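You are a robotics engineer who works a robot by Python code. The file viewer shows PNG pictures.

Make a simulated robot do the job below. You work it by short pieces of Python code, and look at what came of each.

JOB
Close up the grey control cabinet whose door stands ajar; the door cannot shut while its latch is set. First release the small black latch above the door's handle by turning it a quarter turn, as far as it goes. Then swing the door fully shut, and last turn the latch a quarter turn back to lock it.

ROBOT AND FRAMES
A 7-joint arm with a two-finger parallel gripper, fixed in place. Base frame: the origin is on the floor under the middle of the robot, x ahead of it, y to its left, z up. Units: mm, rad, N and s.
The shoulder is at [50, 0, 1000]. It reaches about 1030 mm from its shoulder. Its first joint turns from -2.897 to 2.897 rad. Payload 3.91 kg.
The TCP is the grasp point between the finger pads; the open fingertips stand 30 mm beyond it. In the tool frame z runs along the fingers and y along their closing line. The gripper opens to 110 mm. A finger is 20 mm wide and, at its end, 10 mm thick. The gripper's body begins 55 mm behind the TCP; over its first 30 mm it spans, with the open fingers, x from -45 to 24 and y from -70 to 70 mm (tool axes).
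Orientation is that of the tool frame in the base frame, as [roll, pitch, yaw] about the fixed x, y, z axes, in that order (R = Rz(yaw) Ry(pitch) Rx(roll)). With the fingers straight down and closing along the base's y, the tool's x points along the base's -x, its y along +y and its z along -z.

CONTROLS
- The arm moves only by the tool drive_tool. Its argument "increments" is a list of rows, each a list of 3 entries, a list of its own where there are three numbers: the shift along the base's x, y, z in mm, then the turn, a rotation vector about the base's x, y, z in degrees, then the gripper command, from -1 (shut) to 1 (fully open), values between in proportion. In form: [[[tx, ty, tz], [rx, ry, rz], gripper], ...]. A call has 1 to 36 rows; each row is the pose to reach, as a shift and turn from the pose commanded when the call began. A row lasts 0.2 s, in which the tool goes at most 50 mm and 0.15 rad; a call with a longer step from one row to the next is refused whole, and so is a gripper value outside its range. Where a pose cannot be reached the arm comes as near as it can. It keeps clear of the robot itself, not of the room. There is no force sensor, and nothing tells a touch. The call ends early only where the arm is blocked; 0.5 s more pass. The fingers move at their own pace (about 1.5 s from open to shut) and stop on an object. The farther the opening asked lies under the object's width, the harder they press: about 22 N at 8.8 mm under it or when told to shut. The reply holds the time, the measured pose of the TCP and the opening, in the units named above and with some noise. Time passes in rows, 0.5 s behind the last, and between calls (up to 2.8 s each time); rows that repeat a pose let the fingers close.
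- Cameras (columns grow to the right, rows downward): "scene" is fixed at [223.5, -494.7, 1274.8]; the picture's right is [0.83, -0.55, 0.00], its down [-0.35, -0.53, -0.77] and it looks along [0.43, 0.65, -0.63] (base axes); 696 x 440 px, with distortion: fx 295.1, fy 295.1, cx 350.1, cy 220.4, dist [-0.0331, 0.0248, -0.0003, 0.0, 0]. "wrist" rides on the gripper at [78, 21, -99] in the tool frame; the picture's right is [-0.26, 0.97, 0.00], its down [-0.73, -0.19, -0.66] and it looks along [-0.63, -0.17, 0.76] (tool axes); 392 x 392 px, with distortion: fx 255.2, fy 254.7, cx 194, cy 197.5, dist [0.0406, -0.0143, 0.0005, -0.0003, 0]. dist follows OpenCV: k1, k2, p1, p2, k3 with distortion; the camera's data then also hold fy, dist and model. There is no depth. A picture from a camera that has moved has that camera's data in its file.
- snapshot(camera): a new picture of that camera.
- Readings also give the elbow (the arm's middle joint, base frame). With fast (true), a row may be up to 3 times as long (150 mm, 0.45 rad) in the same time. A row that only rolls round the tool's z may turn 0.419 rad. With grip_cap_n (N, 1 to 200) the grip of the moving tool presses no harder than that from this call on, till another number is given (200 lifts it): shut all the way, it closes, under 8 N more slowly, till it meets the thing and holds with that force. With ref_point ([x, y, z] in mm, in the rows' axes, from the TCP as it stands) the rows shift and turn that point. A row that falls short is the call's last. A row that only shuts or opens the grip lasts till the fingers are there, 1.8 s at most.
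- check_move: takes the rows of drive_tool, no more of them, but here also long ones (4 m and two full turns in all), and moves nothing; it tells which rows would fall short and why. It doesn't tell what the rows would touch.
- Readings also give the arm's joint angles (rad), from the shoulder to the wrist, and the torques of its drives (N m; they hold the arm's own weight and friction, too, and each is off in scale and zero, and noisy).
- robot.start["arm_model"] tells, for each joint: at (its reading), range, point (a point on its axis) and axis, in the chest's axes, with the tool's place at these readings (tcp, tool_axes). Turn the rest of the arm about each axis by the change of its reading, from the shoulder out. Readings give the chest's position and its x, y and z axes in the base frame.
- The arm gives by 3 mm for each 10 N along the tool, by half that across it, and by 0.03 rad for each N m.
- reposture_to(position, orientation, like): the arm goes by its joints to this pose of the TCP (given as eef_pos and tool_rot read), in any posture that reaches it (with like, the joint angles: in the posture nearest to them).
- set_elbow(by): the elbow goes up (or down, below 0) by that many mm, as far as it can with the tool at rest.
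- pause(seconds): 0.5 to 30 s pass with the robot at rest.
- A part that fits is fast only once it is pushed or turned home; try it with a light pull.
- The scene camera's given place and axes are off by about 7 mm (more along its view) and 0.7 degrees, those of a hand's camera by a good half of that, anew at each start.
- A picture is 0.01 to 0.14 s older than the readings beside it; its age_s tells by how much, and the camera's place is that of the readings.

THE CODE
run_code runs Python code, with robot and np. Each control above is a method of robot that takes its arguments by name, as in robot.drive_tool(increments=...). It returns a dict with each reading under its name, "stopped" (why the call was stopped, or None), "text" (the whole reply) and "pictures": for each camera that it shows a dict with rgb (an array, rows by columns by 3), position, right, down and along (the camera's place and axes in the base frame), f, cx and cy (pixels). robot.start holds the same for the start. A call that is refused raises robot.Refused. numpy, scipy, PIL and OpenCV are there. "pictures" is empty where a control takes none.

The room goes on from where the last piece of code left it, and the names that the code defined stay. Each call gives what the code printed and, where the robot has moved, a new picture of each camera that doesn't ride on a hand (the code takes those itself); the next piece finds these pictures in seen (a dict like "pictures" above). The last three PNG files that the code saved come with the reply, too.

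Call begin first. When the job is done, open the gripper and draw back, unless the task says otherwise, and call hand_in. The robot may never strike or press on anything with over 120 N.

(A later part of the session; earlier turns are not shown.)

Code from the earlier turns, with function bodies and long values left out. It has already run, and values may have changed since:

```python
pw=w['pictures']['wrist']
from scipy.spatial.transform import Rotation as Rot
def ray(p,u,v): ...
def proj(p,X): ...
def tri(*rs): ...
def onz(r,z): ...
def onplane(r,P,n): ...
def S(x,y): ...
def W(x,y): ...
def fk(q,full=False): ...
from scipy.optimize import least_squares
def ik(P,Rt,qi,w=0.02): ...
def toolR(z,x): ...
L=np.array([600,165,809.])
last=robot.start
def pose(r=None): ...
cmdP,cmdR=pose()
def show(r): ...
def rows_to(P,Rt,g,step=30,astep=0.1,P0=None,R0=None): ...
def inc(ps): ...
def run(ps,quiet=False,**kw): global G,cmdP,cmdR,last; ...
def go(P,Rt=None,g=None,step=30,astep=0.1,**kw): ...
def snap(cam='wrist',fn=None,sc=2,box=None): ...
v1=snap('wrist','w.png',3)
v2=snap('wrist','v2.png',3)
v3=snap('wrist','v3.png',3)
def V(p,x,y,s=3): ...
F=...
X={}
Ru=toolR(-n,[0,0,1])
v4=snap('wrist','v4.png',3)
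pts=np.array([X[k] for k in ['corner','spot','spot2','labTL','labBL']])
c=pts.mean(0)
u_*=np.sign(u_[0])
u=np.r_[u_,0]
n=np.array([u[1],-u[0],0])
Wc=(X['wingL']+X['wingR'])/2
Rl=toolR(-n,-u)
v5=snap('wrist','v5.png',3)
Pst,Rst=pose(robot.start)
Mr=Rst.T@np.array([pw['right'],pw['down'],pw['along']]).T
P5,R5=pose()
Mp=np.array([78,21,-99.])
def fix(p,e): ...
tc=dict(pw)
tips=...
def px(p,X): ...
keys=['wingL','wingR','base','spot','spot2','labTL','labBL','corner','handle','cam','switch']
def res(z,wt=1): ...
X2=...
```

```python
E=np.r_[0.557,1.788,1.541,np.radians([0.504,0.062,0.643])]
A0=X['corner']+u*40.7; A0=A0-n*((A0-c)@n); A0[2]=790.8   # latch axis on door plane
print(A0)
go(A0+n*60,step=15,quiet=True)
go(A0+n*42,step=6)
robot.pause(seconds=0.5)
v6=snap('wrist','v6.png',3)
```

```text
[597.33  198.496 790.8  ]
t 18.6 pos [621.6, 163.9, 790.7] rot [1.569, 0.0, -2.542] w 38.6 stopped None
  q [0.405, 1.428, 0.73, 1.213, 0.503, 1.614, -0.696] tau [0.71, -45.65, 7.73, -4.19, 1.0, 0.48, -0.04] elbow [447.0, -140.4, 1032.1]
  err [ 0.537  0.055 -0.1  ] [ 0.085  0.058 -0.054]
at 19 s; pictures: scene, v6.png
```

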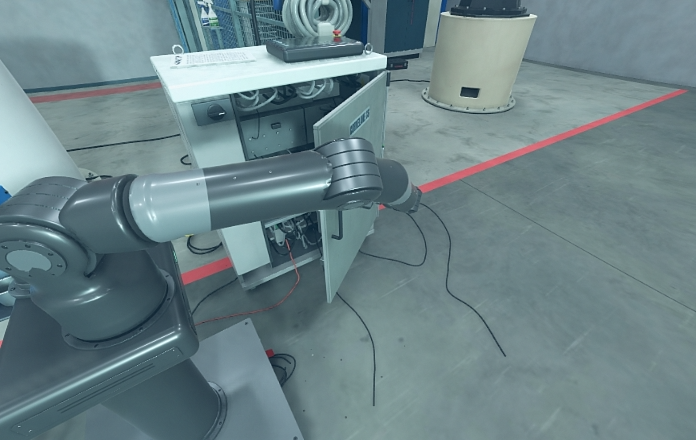

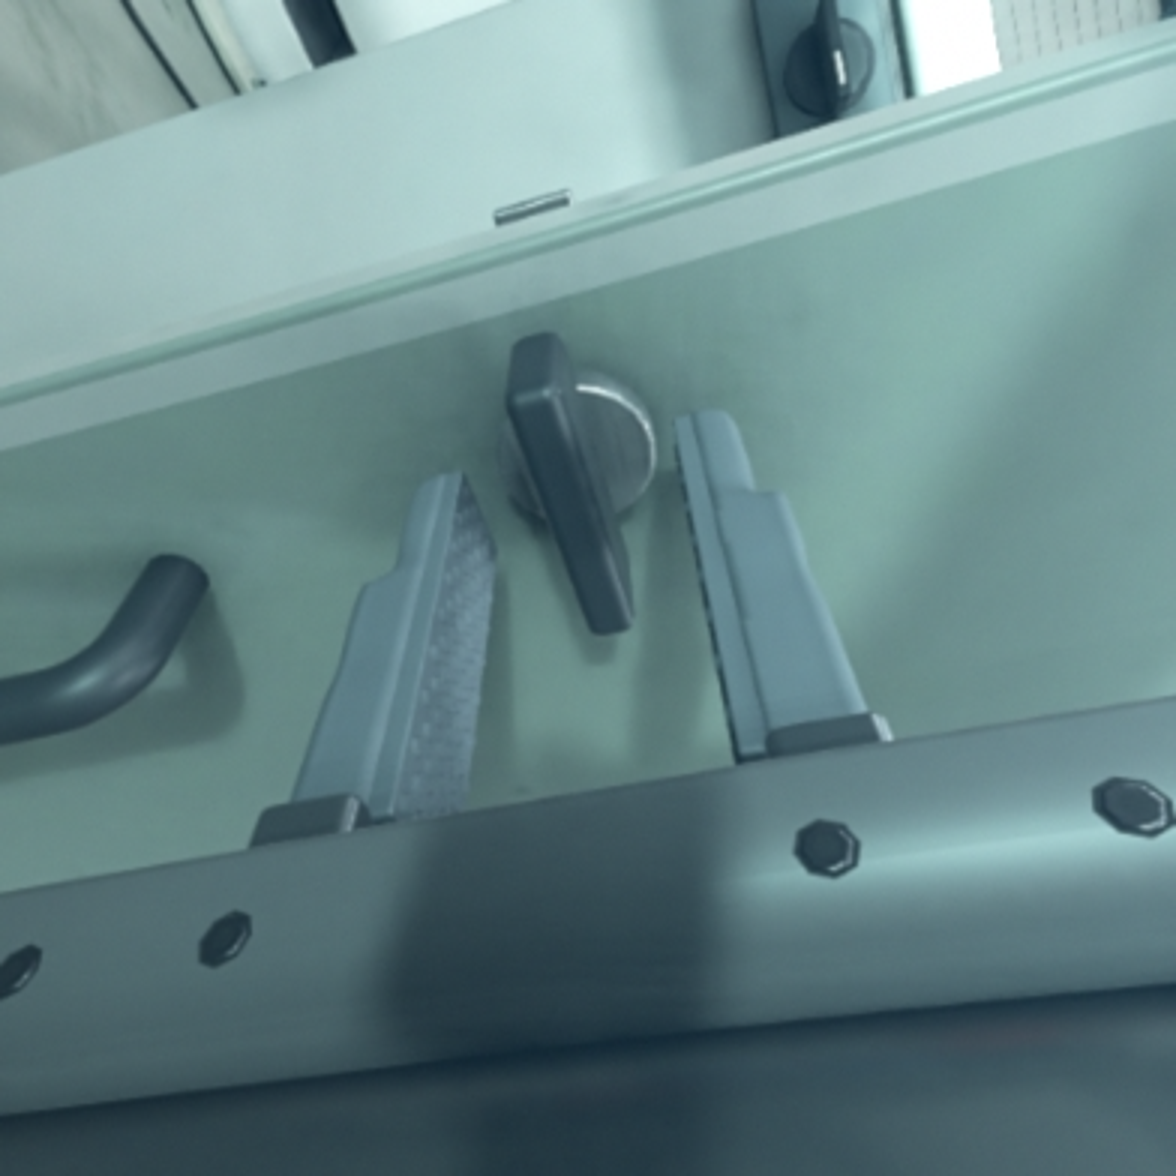

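```python
go(A0+n*40,quiet=True)
go(cmdP,g=-1)
r=robot.pause(seconds=0.5);show(r)
v7=snap('wrist','v7.png',3)
def roll(R0,deg): return R0@Rot.from_rotvec([0,0,np.radians(deg)]).as_matrix()  # + = clockwise as seen from outside
for a in (4,8):
    go(cmdP,roll(Rl,a),astep=0.04)
v8=snap('wrist','v8.png',3)
```

```text
t 20.8 pos [621.2, 167.0, 789.0] rot [1.569, -0.001, -2.543] w 9.8 stopped None
  q [0.405, 1.426, 0.73, 1.218, 0.503, 1.609, -0.698] tau [-0.38, -45.85, 8.39, -4.14, 1.05, 0.65, -0.06] elbow [446.3, -140.0, 1029.5]
  err [ 1.267  1.505 -1.8  ] [ 0.053  0.105 -0.111]
t 21.3 pos [621.2, 167.0, 789.0] rot [1.571, -0.001, -2.543] w 9.8 stopped None
  q [0.405, 1.426, 0.73, 1.218, 0.503, 1.609, -0.698] tau [-0.02, -46.01, 8.46, -4.4, 1.14, 0.66, -0.03] elbow [446.3, -140.0, 1029.5]
t 22.6 pos [621.4, 167.2, 789.1] rot [1.572, -0.052, -2.541] w 10.9 stopped None
  q [0.398, 1.421, 0.717, 1.216, 0.513, 1.613, -0.651] tau [0.49, -50.52, 10.17, -4.29, 1.81, 1.24, 0.7] elbow [447.4, -137.3, 1034.1]
  err [ 1.467  1.705 -1.7  ] [ 0.52  -0.881  0.008]
t 23.4 pos [621.7, 168.0, 789.0] rot [1.573, -0.124, -2.538] w 12.4 stopped None
  q [0.389, 1.415, 0.703, 1.213, 0.525, 1.621, -0.588] tau [-0.28, -50.28, 9.89, -4.6, 1.91, 1.49, 0.69] elbow [450.4, -132.5, 1033.9]
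  err [ 1.767  2.505 -1.8  ] [ 0.404 -0.809  0.192]
at 23 s; pictures: scene, v7.png, v8.png
```

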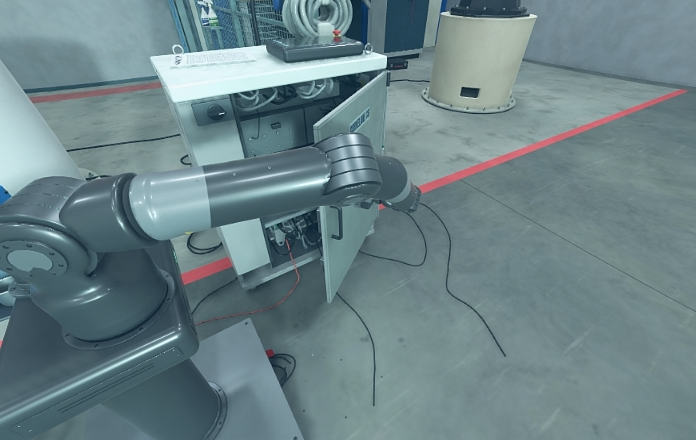

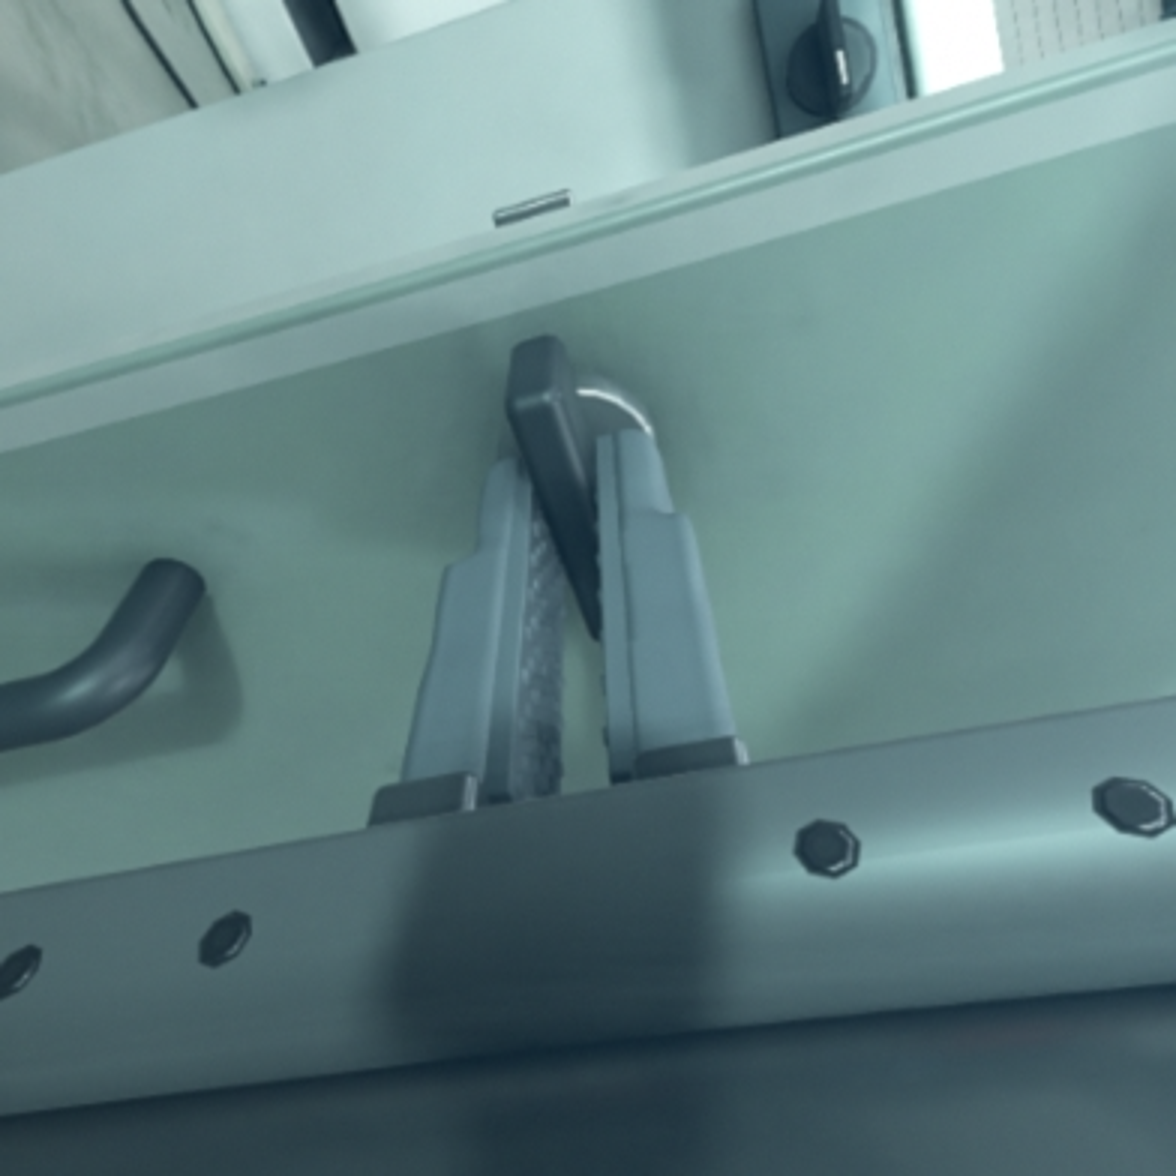

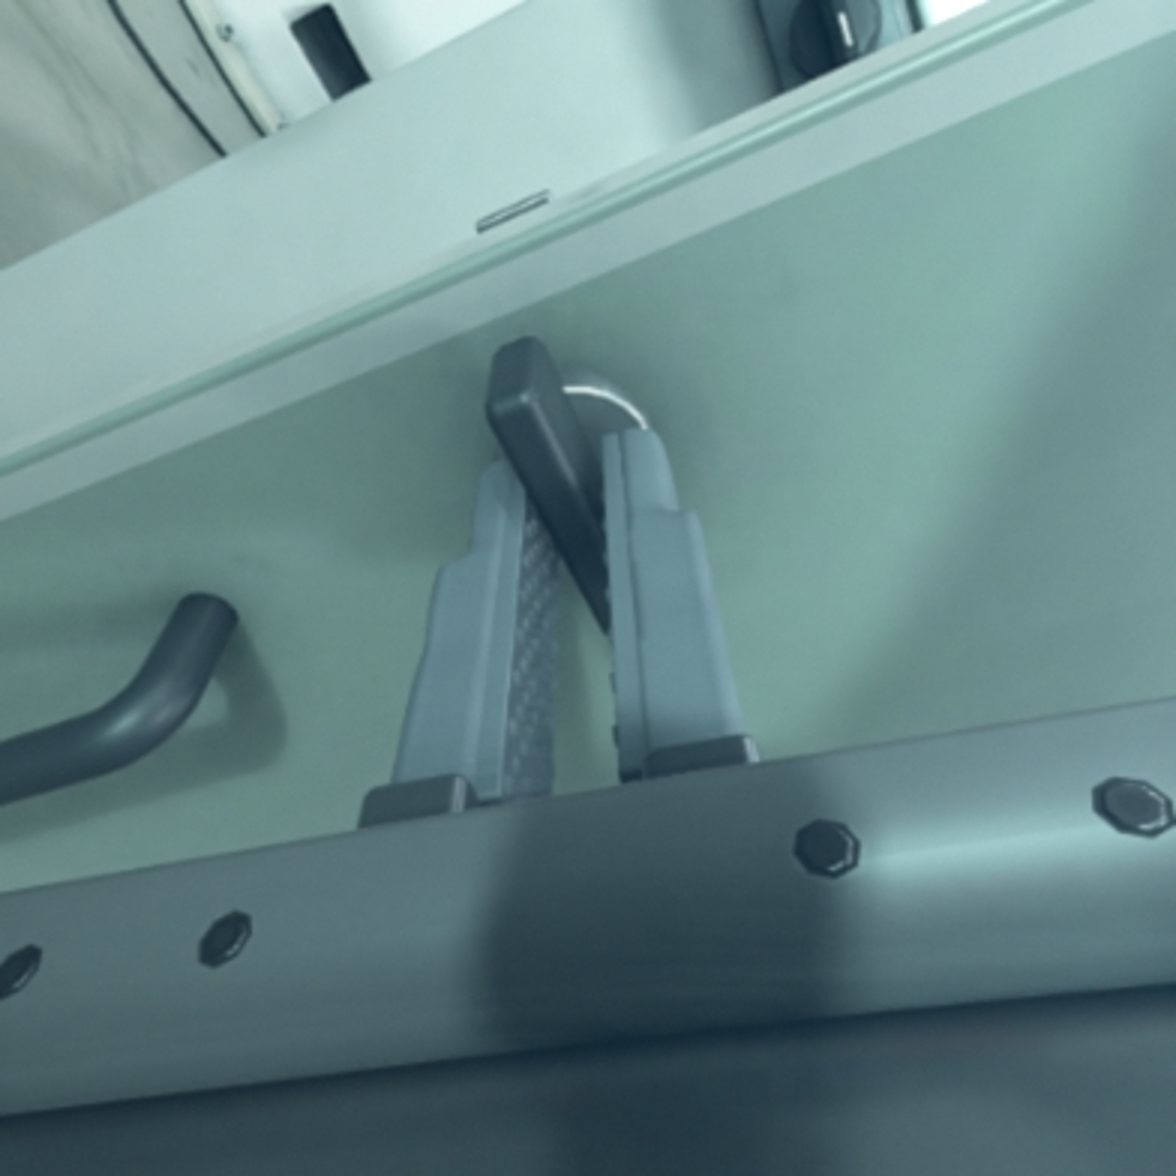

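```python
A0[2]=790.0
for a in (0,-5,-10):
    go(A0+n*40,roll(Rl,a),astep=0.05)
v9=snap('wrist','v9.png',3)
```

```text
t 24.2 pos [621.2, 167.7, 788.9] rot [1.571, 0.0, -2.538] w 9.8 stopped None
  q [0.401, 1.426, 0.73, 1.213, 0.501, 1.613, -0.696] tau [-1.3, -49.69, 9.59, -4.94, 1.69, 0.94, 0.06] elbow [447.8, -139.6, 1030.7]
  err [ 1.267  2.205 -1.1  ] [-0.01  -0.007  0.176]
t 24.9 pos [621.3, 167.7, 789.0] rot [1.57, 0.082, -2.538] w 9.8 stopped None
  q [0.41, 1.433, 0.747, 1.213, 0.485, 1.609, -0.768] tau [0.06, -47.81, 9.78, -4.41, 1.61, 0.62, 0.1] elbow [444.0, -143.9, 1030.1]
  err [ 1.367  2.205 -1.   ] [-0.133  0.274  0.179]
t 25.7 pos [621.3, 167.7, 789.2] rot [1.57, 0.175, -2.538] w 9.8 stopped None
  q [0.419, 1.442, 0.768, 1.213, 0.466, 1.602, -0.85] tau [-0.35, -47.07, 9.95, -4.35, 1.32, 0.74, 0.03] elbow [445.3, -147.1, 1025.8]
  err [ 1.367  2.205 -0.8  ] [0.052 0.003 0.183]
at 26 s; pictures: scene, v9.png
```

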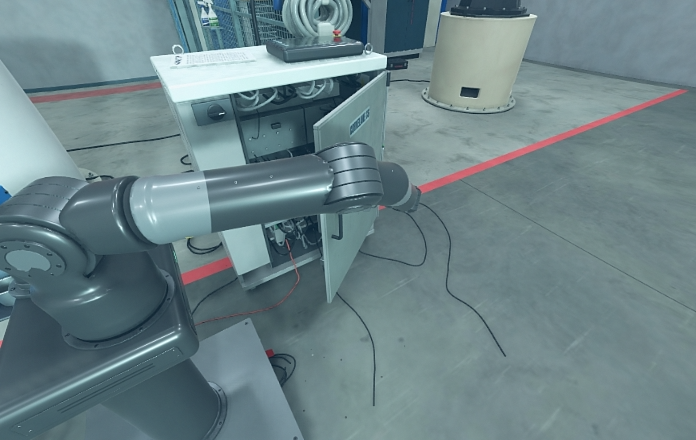

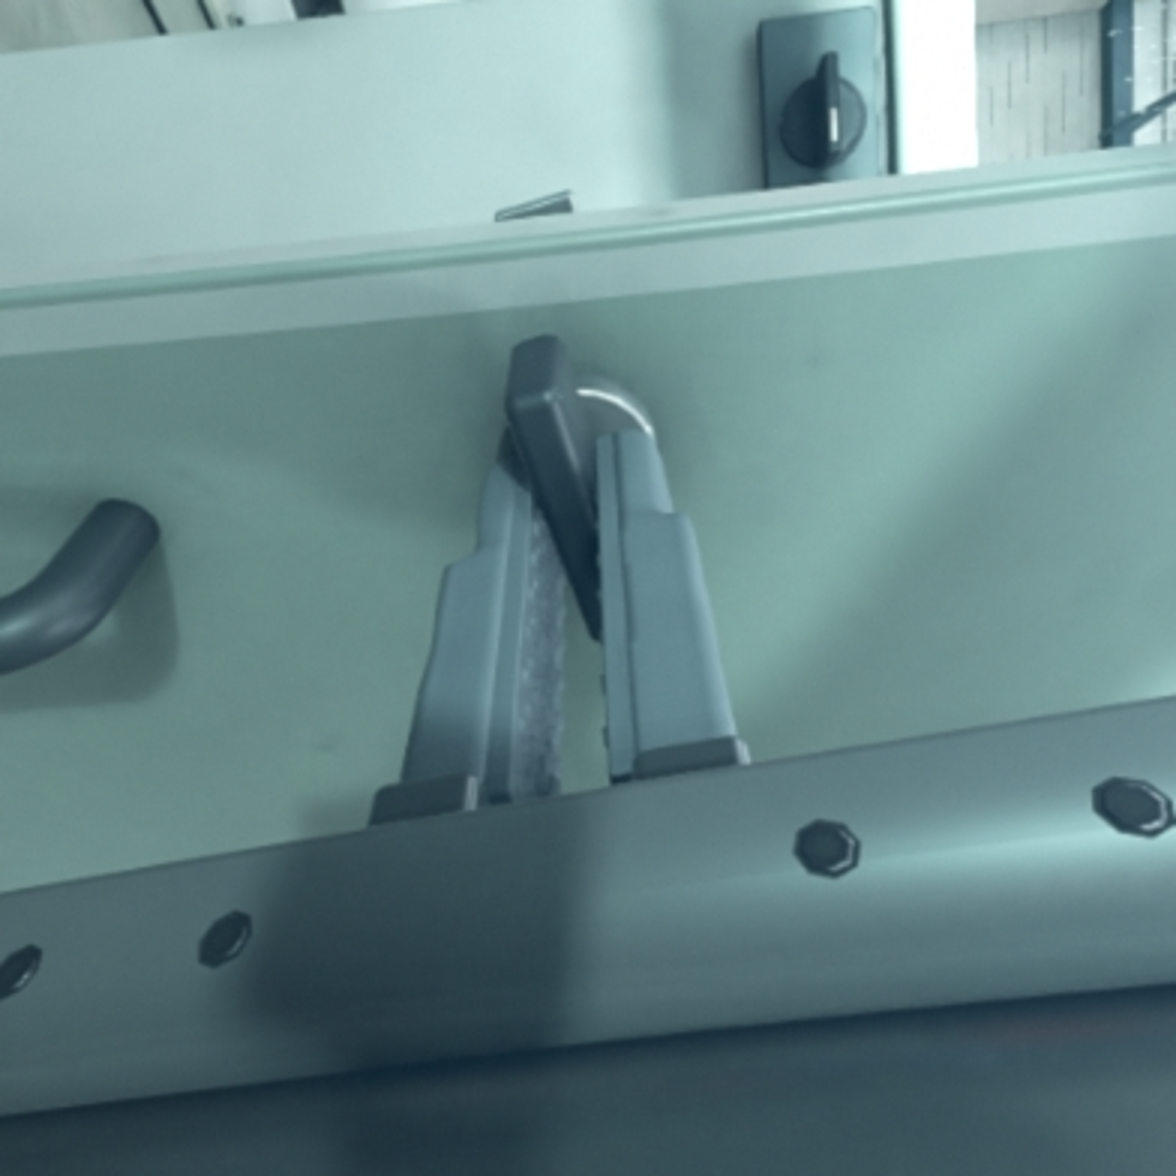

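```python
for a in (-30,-50,-70,-82,-87,-90):
    r=go(A0+n*40,roll(Rl,a),astep=0.07)
    if r['grip_width']>10.8 or r['stopped']: break
v10=snap('wrist','v10.png',3)
```

```text
t 27.4 pos [621.3, 165.5, 791.0] rot [1.569, 0.52, -2.537] w 9.8 stopped None
  q [0.454, 1.478, 0.845, 1.213, 0.398, 1.583, -1.148] tau [-0.94, -41.73, 7.26, -3.83, 0.55, -0.01, -0.06] elbow [441.5, -156.4, 1012.2]
  err [1.367 0.005 1.   ] [-0.043  0.22   0.284]
t 28.8 pos [620.9, 165.4, 791.3] rot [1.564, 0.87, -2.542] w 9.8 stopped None
  q [0.489, 1.518, 0.925, 1.215, 0.325, 1.564, -1.449] tau [0.09, -41.18, 7.64, -3.41, 0.39, -0.14, -0.02] elbow [435.6, -170.0, 1001.1]
  err [ 0.967 -0.095  1.3  ] [0.121 0.268 0.244]
t 30.1 pos [620.3, 165.9, 790.1] rot [1.557, 1.221, -2.544] w 9.8 stopped None
  q [0.518, 1.56, 1.004, 1.215, 0.244, 1.55, -1.744] tau [-0.93, -39.24, 7.74, -3.23, 0.29, -0.9, -0.07] elbow [434.5, -176.9, 982.4]
  err [0.367 0.405 0.1  ] [0.2   0.187 0.574]
t 31.0 pos [620.2, 165.5, 790.2] rot [1.541, 1.427, -2.56] w 9.8 stopped None
  q [0.534, 1.588, 1.052, 1.215, 0.197, 1.546, -1.918] tau [-0.02, -39.72, 7.95, -3.74, 0.32, -1.04, -0.11] elbow [430.3, -183.2, 973.7]
  err [0.267 0.005 0.2  ] [0.067 0.333 0.605]
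t 31.7 pos [620.1, 165.4, 790.2] rot [1.498, 1.516, -2.608] w 9.8 stopped None
  q [0.541, 1.6, 1.072, 1.215, 0.176, 1.543, -1.991] tau [-0.58, -38.9, 7.85, -2.8, 0.14, -0.97, -0.14] elbow [425.8, -184.5, 970.2]
  err [ 0.167 -0.095  0.2  ] [0.113 0.238 0.33 ]
t 32.1 pos [620.0, 165.4, 790.2] rot [1.006, 1.565, -3.098] w 9.8 stopped None
  q [0.545, 1.607, 1.084, 1.215, 0.164, 1.541, -2.033] tau [-1.01, -38.79, 7.9, -2.71, 0.15, -0.92, -0.15] elbow [425.6, -186.1, 966.1]
  err [ 0.067 -0.095  0.2  ] [-0.013  0.332  0.45 ]
at 32 s; pictures: scene, v10.png
```

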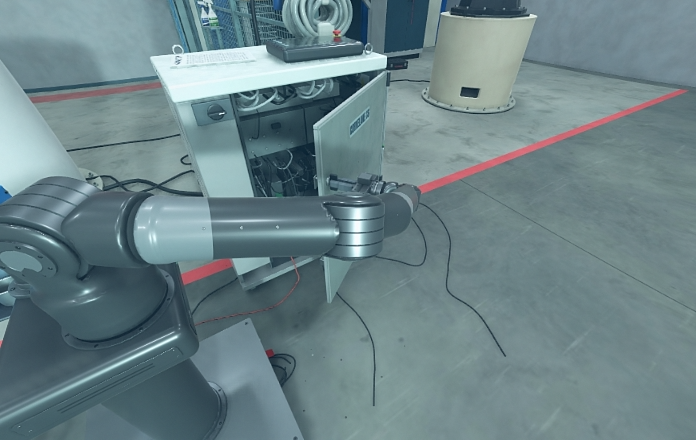

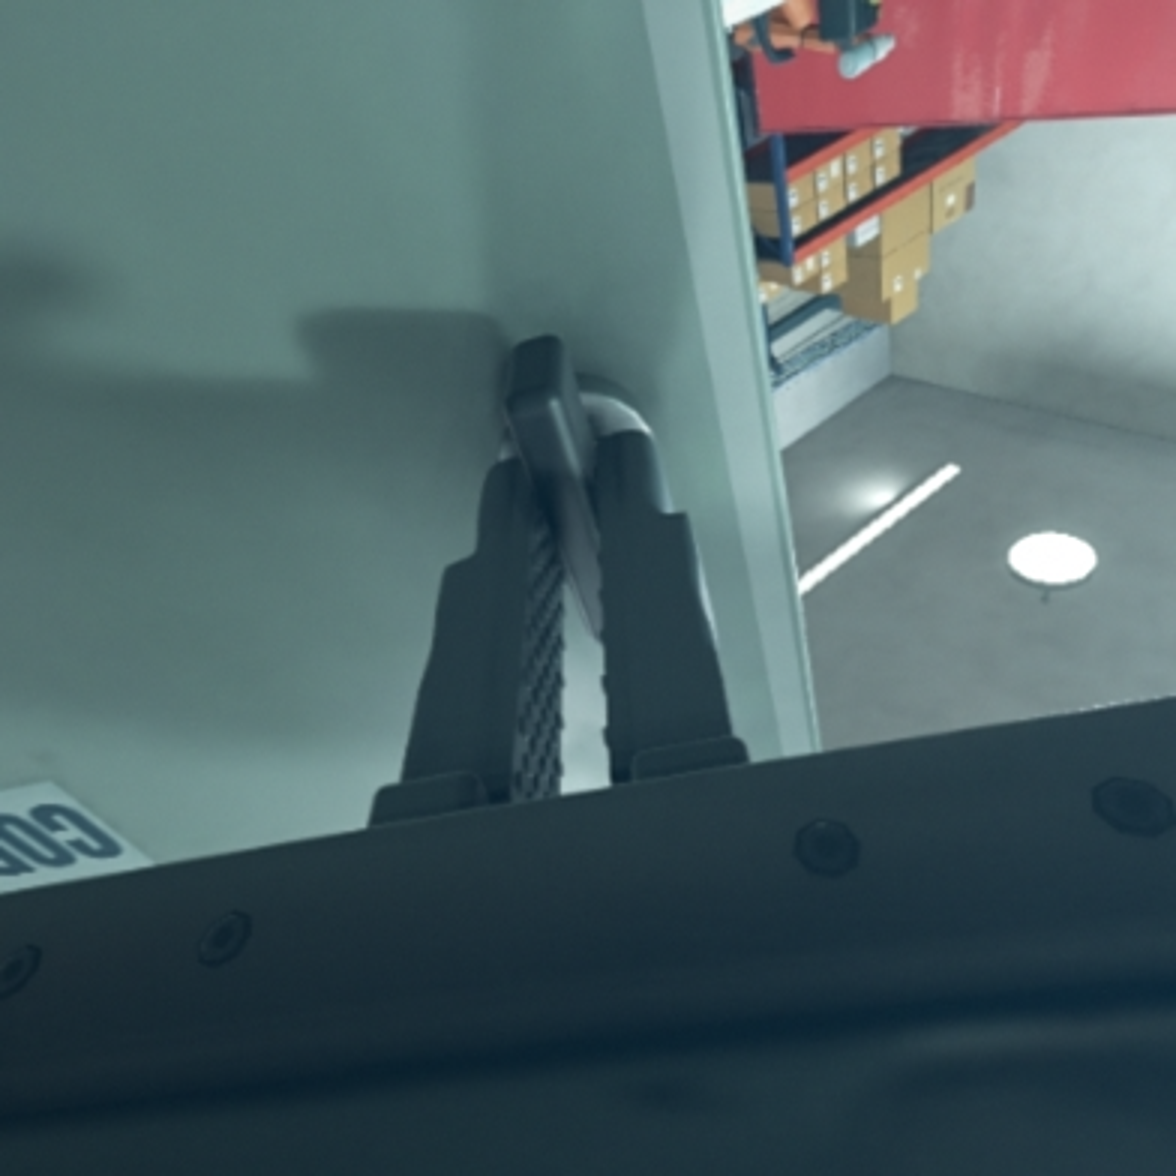

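```python
for a in (-92,-94,-96):
    r=go(A0+n*40,roll(Rl,a),astep=0.07)
    if r['grip_width']>10.2 or r['joint torques'][6]<-0.5 or r['stopped']: break
print(a)
```

```text
t 32.6 pos [619.8, 165.6, 790.1] rot [-1.315, 1.552, 0.865] w 10.4 stopped None
  q [0.546, 1.611, 1.089, 1.215, 0.159, 1.541, -2.054] tau [-2.66, -39.47, 9.14, -3.19, 0.41, -1.33, -0.78] elbow [426.2, -186.4, 962.9]
  err [-0.133  0.105  0.1  ] [-0.321  0.943  0.502]
-92
at 33 s; pictures: scene
```

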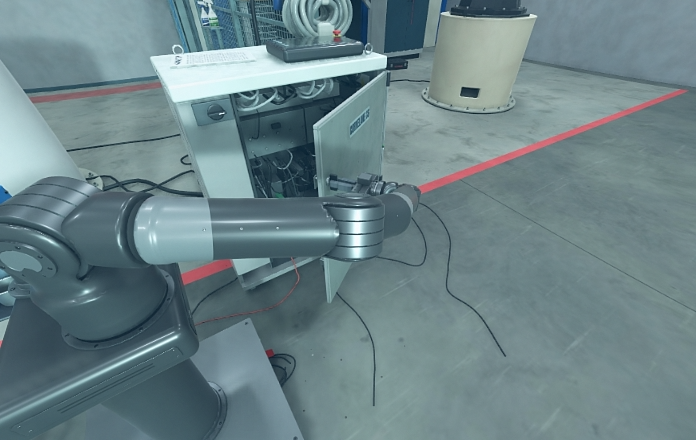

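```python
go(A0+n*40,roll(Rl,-90.5),quiet=True)
go(cmdP,g=-0.3,quiet=True)
go(A0+n*130,step=15,quiet=True)
go(A0+n*130,Rl,astep=0.14)
v11=snap('wrist','v11.png',3)
Ry=toolR([0,1,0],[-1,0,0])
go([700,100,1060],Ry)
v12=snap('wrist','v12.png',3)
go([860,130,900],toolR([-0.2,1,0],[-1,0,0]))
v13=snap('wrist','v13.png',3)
```

```text
t 38.6 pos [672.5, 91.6, 789.5] rot [1.573, -0.004, -2.542] w 38.8 stopped None
  q [0.405, 1.517, 0.726, 0.911, 0.463, 1.836, -0.614] tau [-0.14, -47.89, 6.85, -5.23, 0.98, 0.52, -0.08] elbow [447.5, -143.0, 993.7]
  err [ 1.71   0.359 -0.5  ] [-0.234  0.118 -0.053]
t 41.0 pos [701.8, 100.2, 1059.0] rot [1.576, -0.002, -3.141] w 38.8 stopped None
  q [0.716, 0.993, 0.941, 1.463, 0.888, 1.227, -0.473] tau [-0.34, -39.96, 9.18, -5.75, 1.07, 0.32, -0.11] elbow [346.4, -215.3, 1210.1]
  err [ 1.8  0.2 -1. ] [-0.298  0.115  0.034]
t 43.1 pos [833.5, 126.0, 926.9] rot [1.579, 0.0, -2.975] w 38.8 stopped None
  q [0.159, 1.597, 0.81, 0.185, 0.714, 1.758, -0.157] tau [-0.1, -52.95, 2.75, -5.92, 1.18, 0.01, -0.08] elbow [466.8, -38.3, 960.9]
  err [-26.5  -4.   26.9] [-0.462 -0.085 -1.765]
at 43 s; pictures: scene, v11.png, v12.png, v13.png
```

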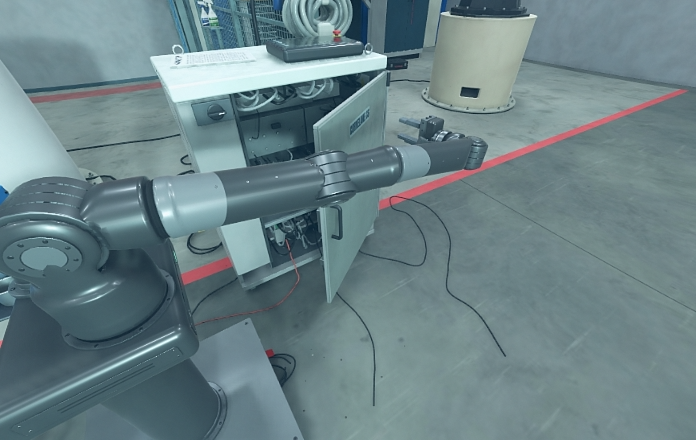

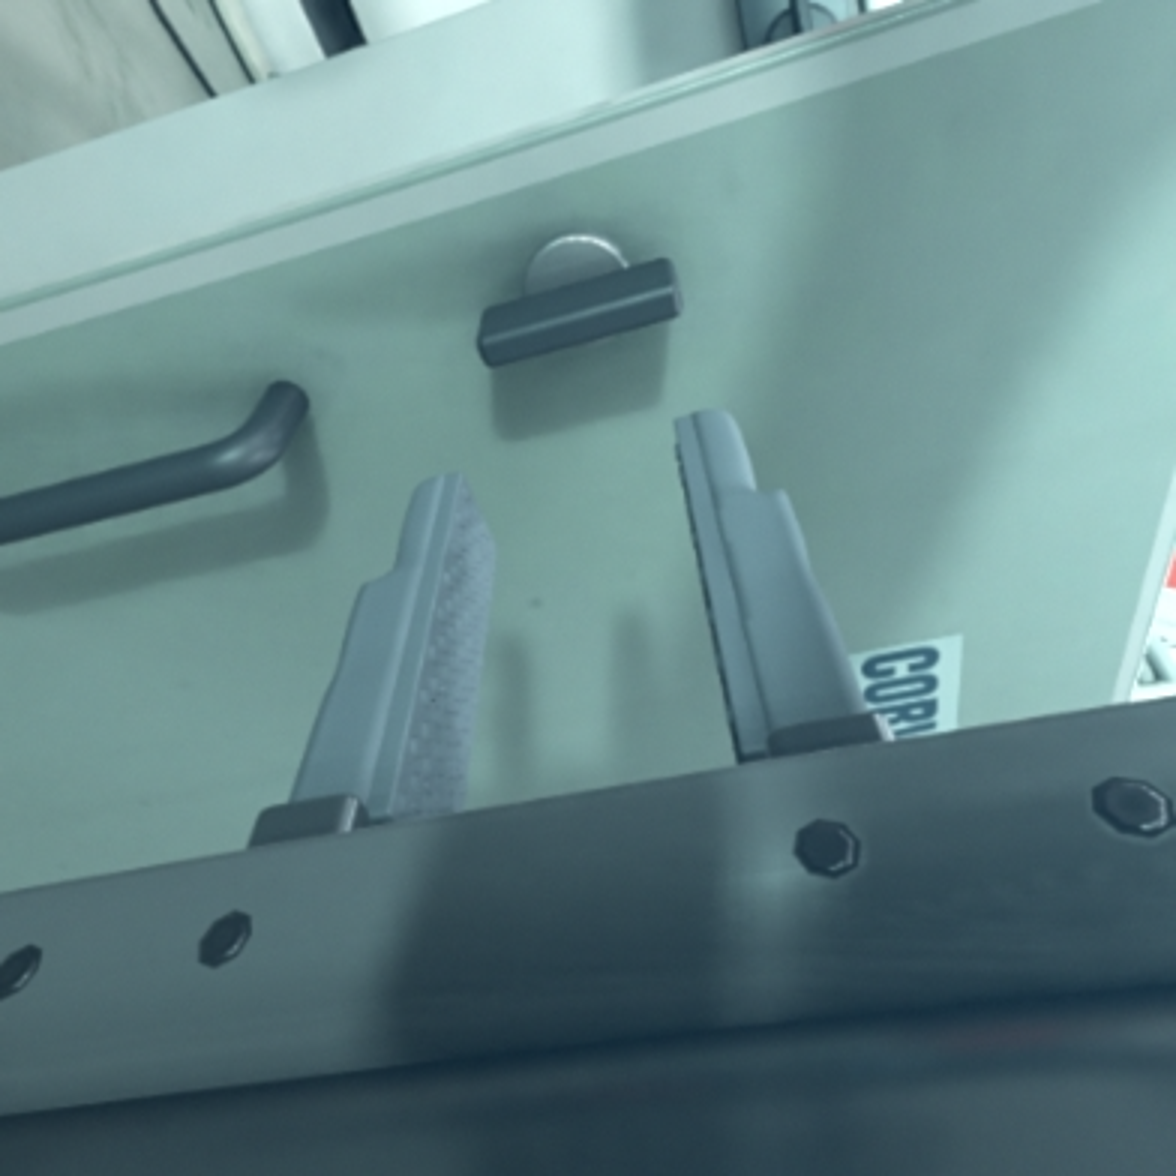

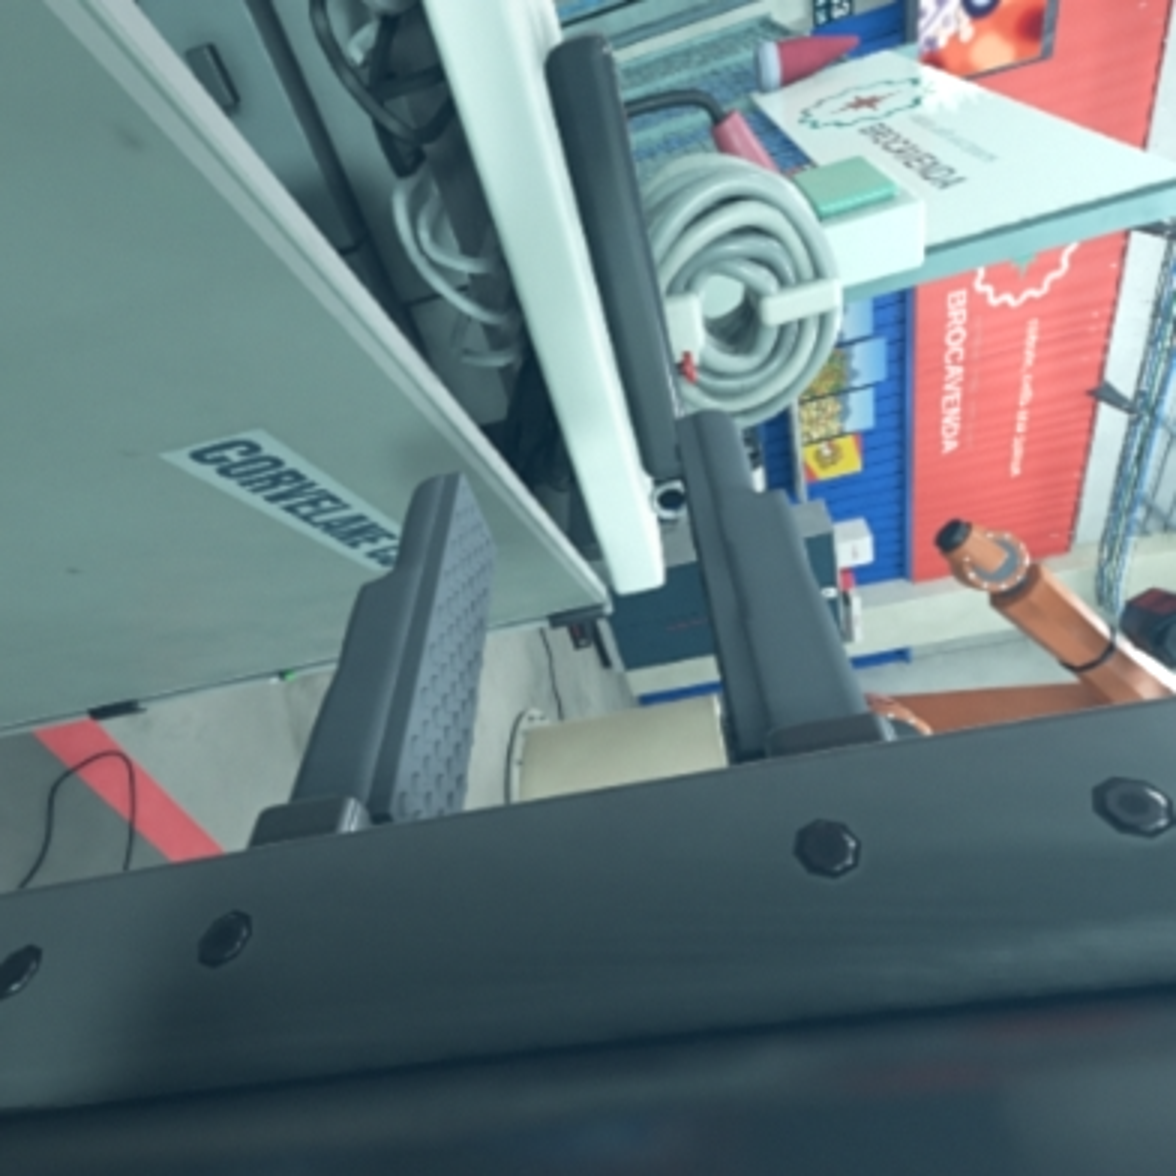

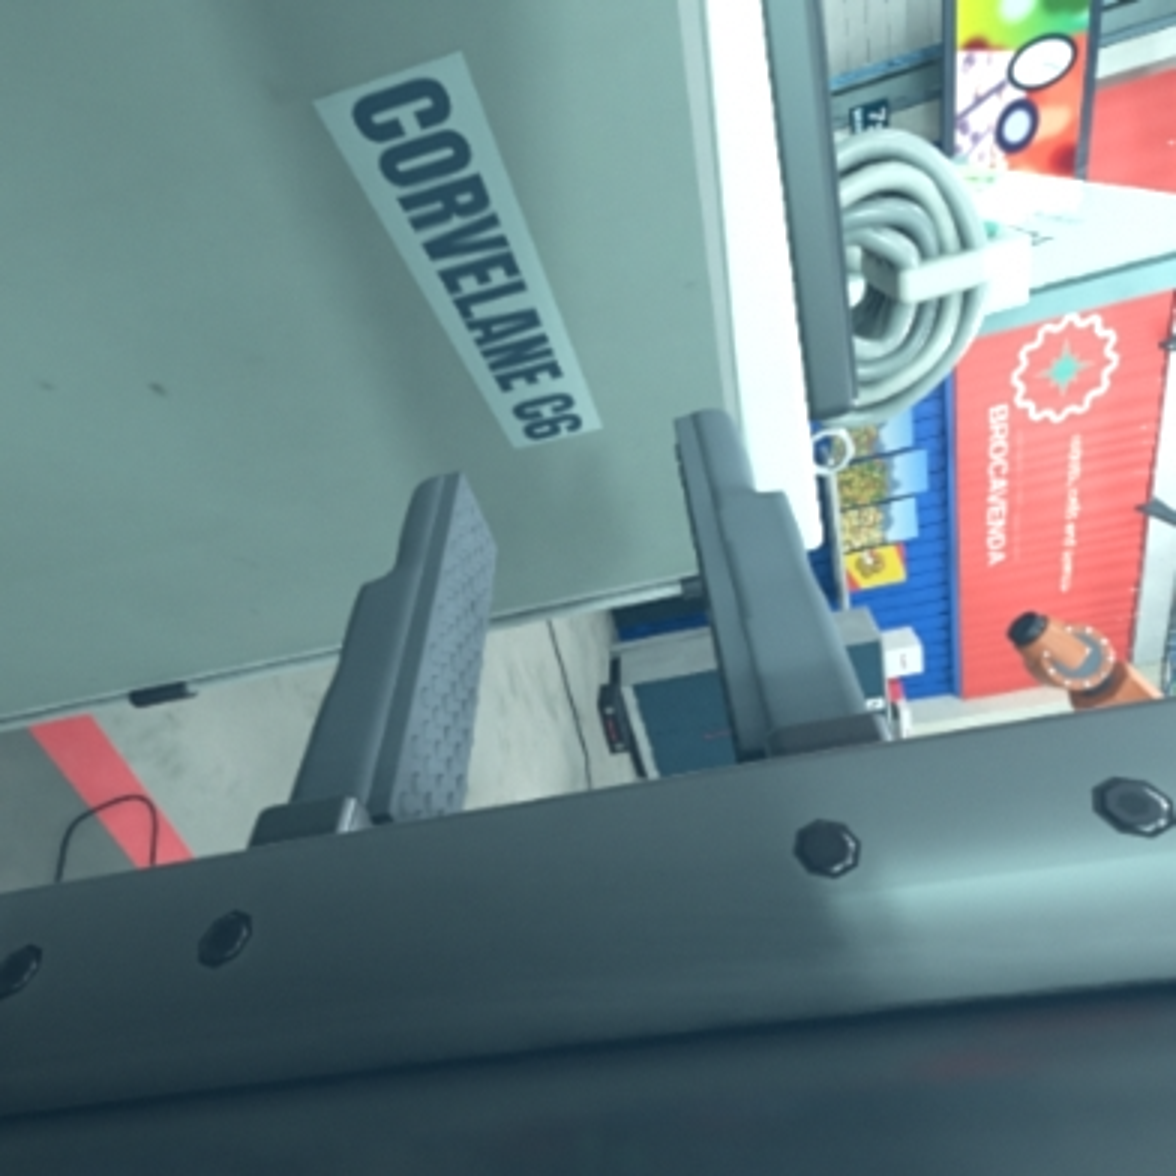

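```python
print(last['text'])
cmdP,cmdR=pose()
def VE(p,x,y): return V(fix(p,E),x,y)
print('mid hinge low end',tri(VE(v12,92,714),VE(v13,132,699)), tri(VE(v12,92,714),VE(v13,132,699),S(752,722)))
print('top hinge low end',tri(VE(v12,552,620),VE(v13,684,587)), tri(VE(v12,552,620),VE(v13,684,587),S(790,230)))
print('top corner upper',tri(VE(v12,663,582),VE(v13,822,545)),tri(VE(v12,663,582),VE(v13,822,545),S(785,82)))
print('labTL',tri(VE(v12,262,429),VE(v13,461,52)),X2['labTL'])
for nm,r in dict(a=VE(v12,92,714),b=VE(v13,132,699),c=VE(v12,552,620),d=VE(v13,684,587),labTR=VE(v13,602,429),labBR=VE(v13,517,448),labTL=VE(v13,461,52),edge=VE(v13,580,603),edge2=VE(v13,260,666)).items():
    Q=onplane(r,c-n*1,n);print(nm,Q,(Q-X['corner'])@u)
print('door top far',onz(VE(v12,600,603),977))
go([700,60,1000],toolR([-0.2,1,0],[-1,0,0]))
```

```text
time_s: 43.1
eef_pos: [833.5, 126.0, 926.9]
tool_rot: [1.579, 0.0, -2.975]
grip_width: 38.8
joint angles: [0.159, 1.597, 0.81, 0.185, 0.714, 1.758, -0.157]
joint torques: [-0.1, -52.95, 2.75, -5.92, 1.18, 0.01, -0.08]
elbow: [466.8, -38.3, 960.9]
out of reach, approached as far as the arm can: row 7 (row 7: the arm is stretched; short by 11.0 mm and 0.0 rad)
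joints allow a turn about the tool's z of: [3.142, -2.793]
chest position: [0.7, -0.2, 998.5]
chest axes: [[1.0, 0.0001, -0.0001], [-0.0001, 1.0, 0.0], [0.0001, 0.0, 1.0]]
mid hinge low end (array([1082.534,  531.107,  432.627]), [0.8, 0.8]) (array([1069.973,  508.795,  455.106]), [5.2, 0.6, 5.7])
top hinge low end (array([1088.984,  536.4  ,  923.48 ]), [0.2, 0.2]) (array([1089.656,  531.433,  925.659]), [3.9, 3.9, 7.7])
top corner upper (array([1086.824,  553.954, 1032.954]), [0.7, 0.7]) (array([1091.86 ,  554.723, 1034.873]), [4.7, 3.6, 8.2])
labTL (array([745.081, 300.838, 906.122]), [0.7, 0.7]) [740.991 303.537 904.977]
a [1083.879  532.953  429.417] 631.115149651142
b [1084.02   533.049  431.561] 631.2853017986077
c [1089.504  536.805  923.466] 637.9330880159026
d [1088.773  536.304  923.365] 637.0462963093089
labTR [906.625 411.549 906.625] 416.27144547086164
labBR [905.167 410.55  859.482] 414.5044385968367
labTL [745.528 301.211 906.628] 221.01084305251032
edge [1080.177  530.417  841.146] 626.6274828761337
edge2 [1073.877  526.102  564.162] 618.9923163667873
door top far [1062.606  515.18   977.   ]
t 44.9 pos [697.9, 59.8, 999.0] rot [1.568, -0.001, -2.946] w 38.8 stopped None
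  q [0.667, 1.131, 0.864, 1.293, 0.738, 1.485, -0.466] tau [-0.65, -42.48, 8.5, -5.6, 0.99, 0.38, 0.02] elbow [378.0, -215.5, 1157.2]
  err [-2.1 -0.2 -1. ] [ 0.146  0.087 -0.103]
at 45 s; pictures: scene
```

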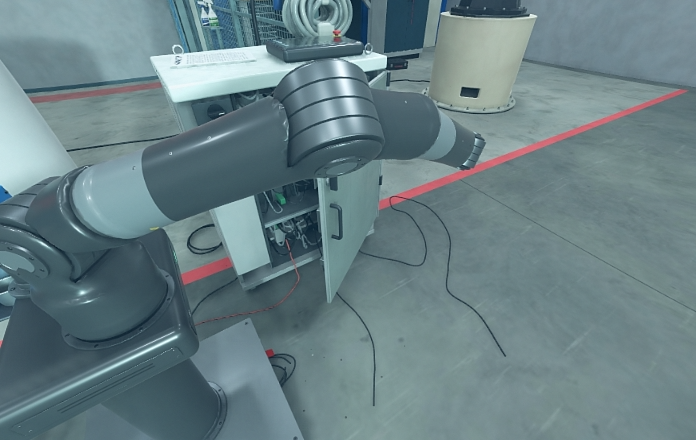

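```python
rs=[VE(v1,20,487),VE(v2,100,538),VE(v3,80,667),VE(v4,760,745),VE(v5,60,573),VE(v11,100,495)]
def tri2(rs):
    A=np.zeros((2,2));b=np.zeros(2)
    for o,d in rs:
        d2=d[:2]/np.linalg.norm(d[:2]);M=np.eye(2)-np.outer(d2,d2);A+=M;b+=M@o[:2]
    x=np.linalg.solve(A,b)
    return x,[round(float((x-o[:2])[0]*d[1]-(x-o[:2])[1]*d[0])/np.linalg.norm(d[:2]),1) for o,d in rs]
hb,e=tri2(rs);print(hb,e,(np.r_[hb,0]-X['corner'])@u,(np.r_[hb,0]-c)@n)
for nm,r in dict(top=S(510,825),bot=S(515,985)).items(): print(nm,onplane(r,c,n))
H=np.array([1086,535,0.])
def swing(P,Rt,deg):
    Rz=Rot.from_euler('z',-deg,degrees=True).as_matrix()
    return H+Rz@(np.array(P)-H),Rz@Rt
Hb=np.r_[hb,625]
qi=np.array(last['joint angles'])
for nm,Rt in dict(up=toolR(-n,[0,0,1]),down=toolR(-n,[0,0,-1])).items():
  qi=np.array(last['joint angles'])
  for d in (0,12,24,36):
    P_,R_=swing(Hb+n*15,Rt,d);qi,e1,e2=ik(P_,R_,qi);print(nm,d,P_,qi,round(e1,1),fk(qi,True)[2][3])
Ru=toolR(-n,[0,0,1])
ps=rows_to(Hb+n*100+[0,0,150],Ru,-0.1)
ps+=rows_to(Hb+n*100,Ru,-0.1,P0=ps[-1][0],R0=Ru)
print(len(ps),robot.check_move(increments=inc(ps))['text'])
```

```text
[624.962 176.439] [np.float64(-1.1), np.float64(0.5), np.float64(0.2), np.float64(0.4), np.float64(0.3), np.float64(-0.3)] 51.033412947292305 33.81252819368939
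top [618.891 213.264 684.388]
bot [615.006 210.603 541.888]
up 0 [633.439 164.063 625.   ] [0.19  1.747 0.472 0.737 0.626 1.801 0.739] 0.1 [453.389 -59.213 891.758]
up 12 [566.206 266.262 625.   ] [0.229 1.611 0.536 1.271 0.789 1.323 0.538] 0.0 [462.009 -75.223 949.382]
up 24 [521.691 380.206 625.   ] [0.2   1.653 0.688 1.489 1.028 0.951 0.316] 0.0 [462.76  -58.305 935.249]
up 36 [501.839 500.915 625.   ] [ 0.109  1.806  0.905  1.501  1.352  0.663 -0.019] 0.0 [453.799 -12.902 878.72 ]
down 0 [633.439 164.063 625.   ] [ 0.33   1.862  0.92   0.737  0.182  1.727 -2.227] 0.0 [434.322 -98.548 856.733]
down 12 [566.206 266.262 625.   ] [ 0.459  1.821  0.945  1.271  0.26   1.16  -2.307] 0.0 [ 423.884 -149.19   873.857]
down 24 [521.691 380.206 625.   ] [ 0.442  1.936  1.058  1.489  0.342  0.704 -2.421] 0.0 [ 413.141 -133.691  832.09 ]
down 36 [501.839 500.915 625.   ] [ 0.266  2.059  1.181  1.501  0.773  0.392 -2.864] 0.0 [410.59  -60.576 789.74 ]
22 would fall short: row 22 (row 22: joint 6 at its end (1 is at the shoulder); short by 31.0 mm and 0.0 rad; no clear posture reaches the last pose from here; it does with the tool turned by [0.0, 0.0, -0.524] rad about the base axes)
at 45 s; pictures: scene
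```

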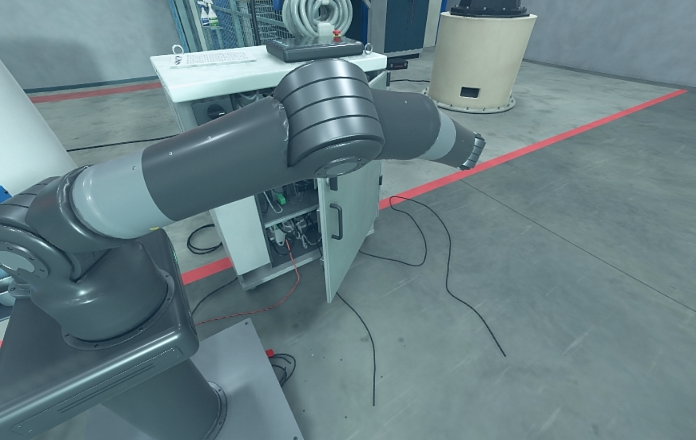

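```python
_run=run
def run(ps,quiet=False,**kw):
    global cmdP,cmdR
    r=_run(ps,quiet,**kw)
    if 'out of reach' in r['text'] or 'short by' in r['text']:
        print('SHORT',r['text']);cmdP,cmdR=pose(r);raise RuntimeError('short')
    return r
yaw=np.radians(34.4+90-15);pt=np.radians(12)
zh=np.array([np.cos(yaw)*np.cos(pt),np.sin(yaw)*np.cos(pt),-np.sin(pt)])
Rh=toolR(zh,[0,0,1]);Hb=np.r_[hb,635]
ps=rows_to(Hb-zh*120+[0,0,130],Rh,-0.1)
ps+=rows_to(Hb-zh*75,Rh,-0.1,P0=ps[-1][0],R0=Rh)
t=robot.check_move(increments=inc(ps))['text'];print(len(ps),t)
if 'every row' in t:
    run(ps);v14=snap('wrist','v14.png',3)
    print(px(fix(v14,E),Hb))
```

```text
21 every row is in reach
t 49.8 pos [648.7, 108.0, 648.7] rot [3.131, -1.363, 1.916] w 50.1 stopped None
  q [0.335, 1.501, 0.384, 1.117, 0.712, 1.45, 0.644] tau [0.17, -46.9, 4.4, -4.76, 0.8, 0.58, -0.07] elbow [452.2, -124.4, 990.8]
  err [-0.63   0.757 -1.893] [ 0.131 -0.087 -0.215]
[574.762 371.993]
at 50 s; pictures: scene, v14.png
```

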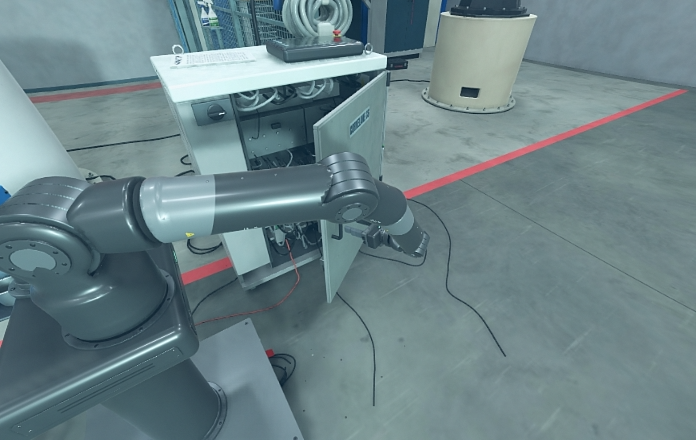

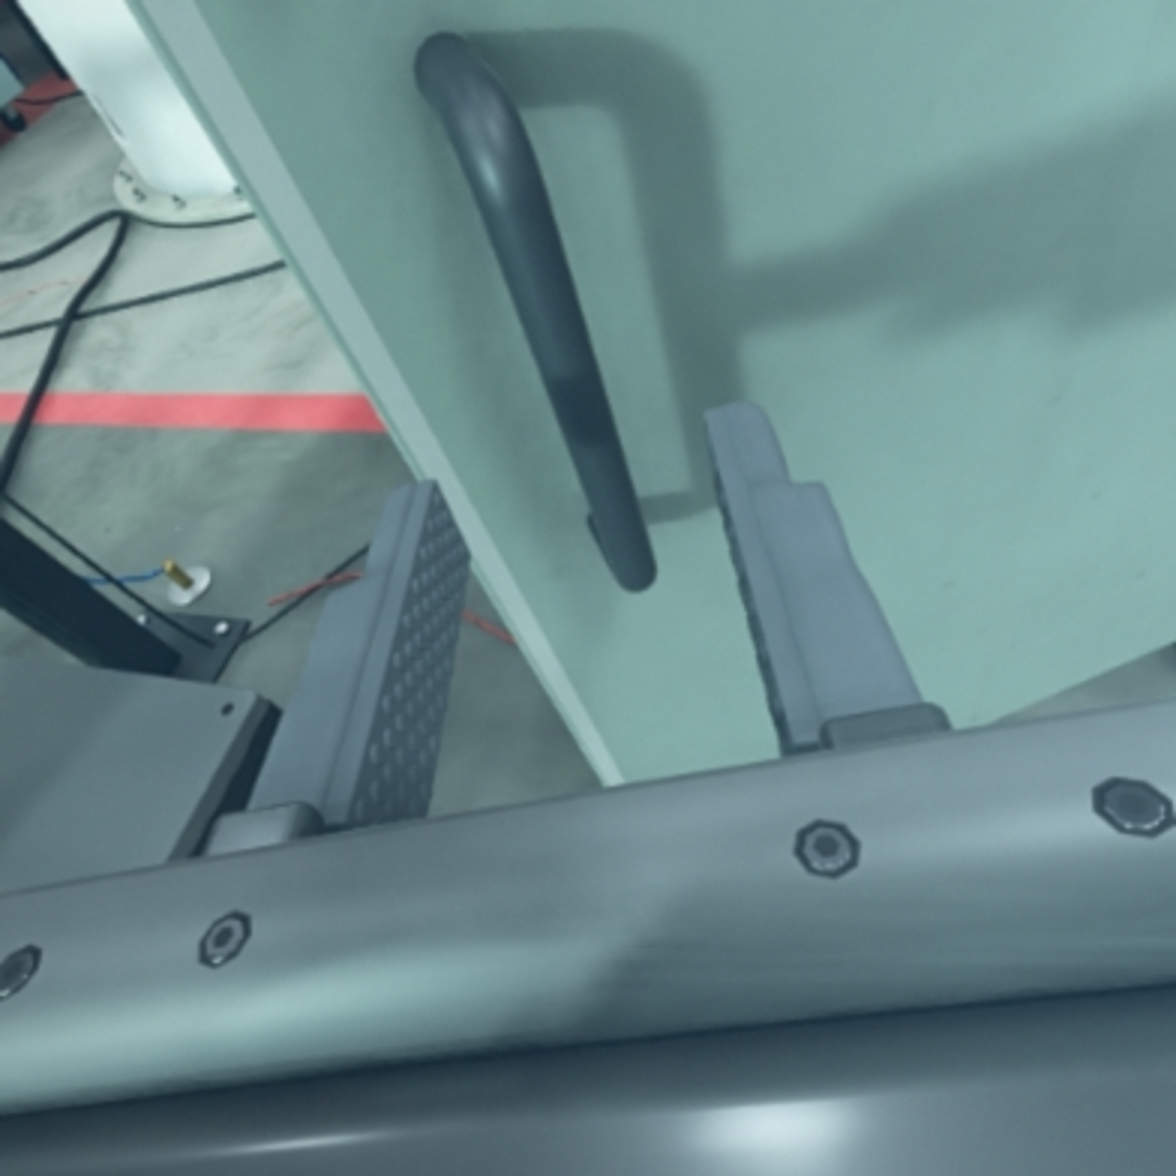

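```python
go(Hb-zh*45,g=-0.3,step=15,quiet=True)
go(Hb-zh*15,step=8,quiet=True)
go(cmdP,g=-1,quiet=True)
r=robot.pause(seconds=0.5);last=r;show(r);print(pose()[0]-cmdP)
v15=snap('wrist','v15.png',3)
Pg,Rg=cmdP.copy(),cmdR.copy()
def arc(a0,a1,st):
    N=int(np.ceil(abs(a1-a0)/st))
    return [swing(Pg,Rg,a)+(-1,) for a in np.linspace(a0,a1,N+1)[1:]]
print(robot.check_move(increments=inc(arc(0,37,2)))['text'])
```

```text
t 53.4 pos [627.8, 162.2, 637.0] rot [3.134, -1.363, 1.915] w 13.9 stopped None
  q [0.291, 1.496, 0.412, 1.206, 0.744, 1.344, 0.611] tau [-0.43, -45.96, 5.53, -5.26, 1.04, 0.32, -0.12] elbow [458.6, -107.2, 995.3]
[-2.036 -0.4   -1.119]
every row is in reach
at 53 s; pictures: scene, v15.png
```

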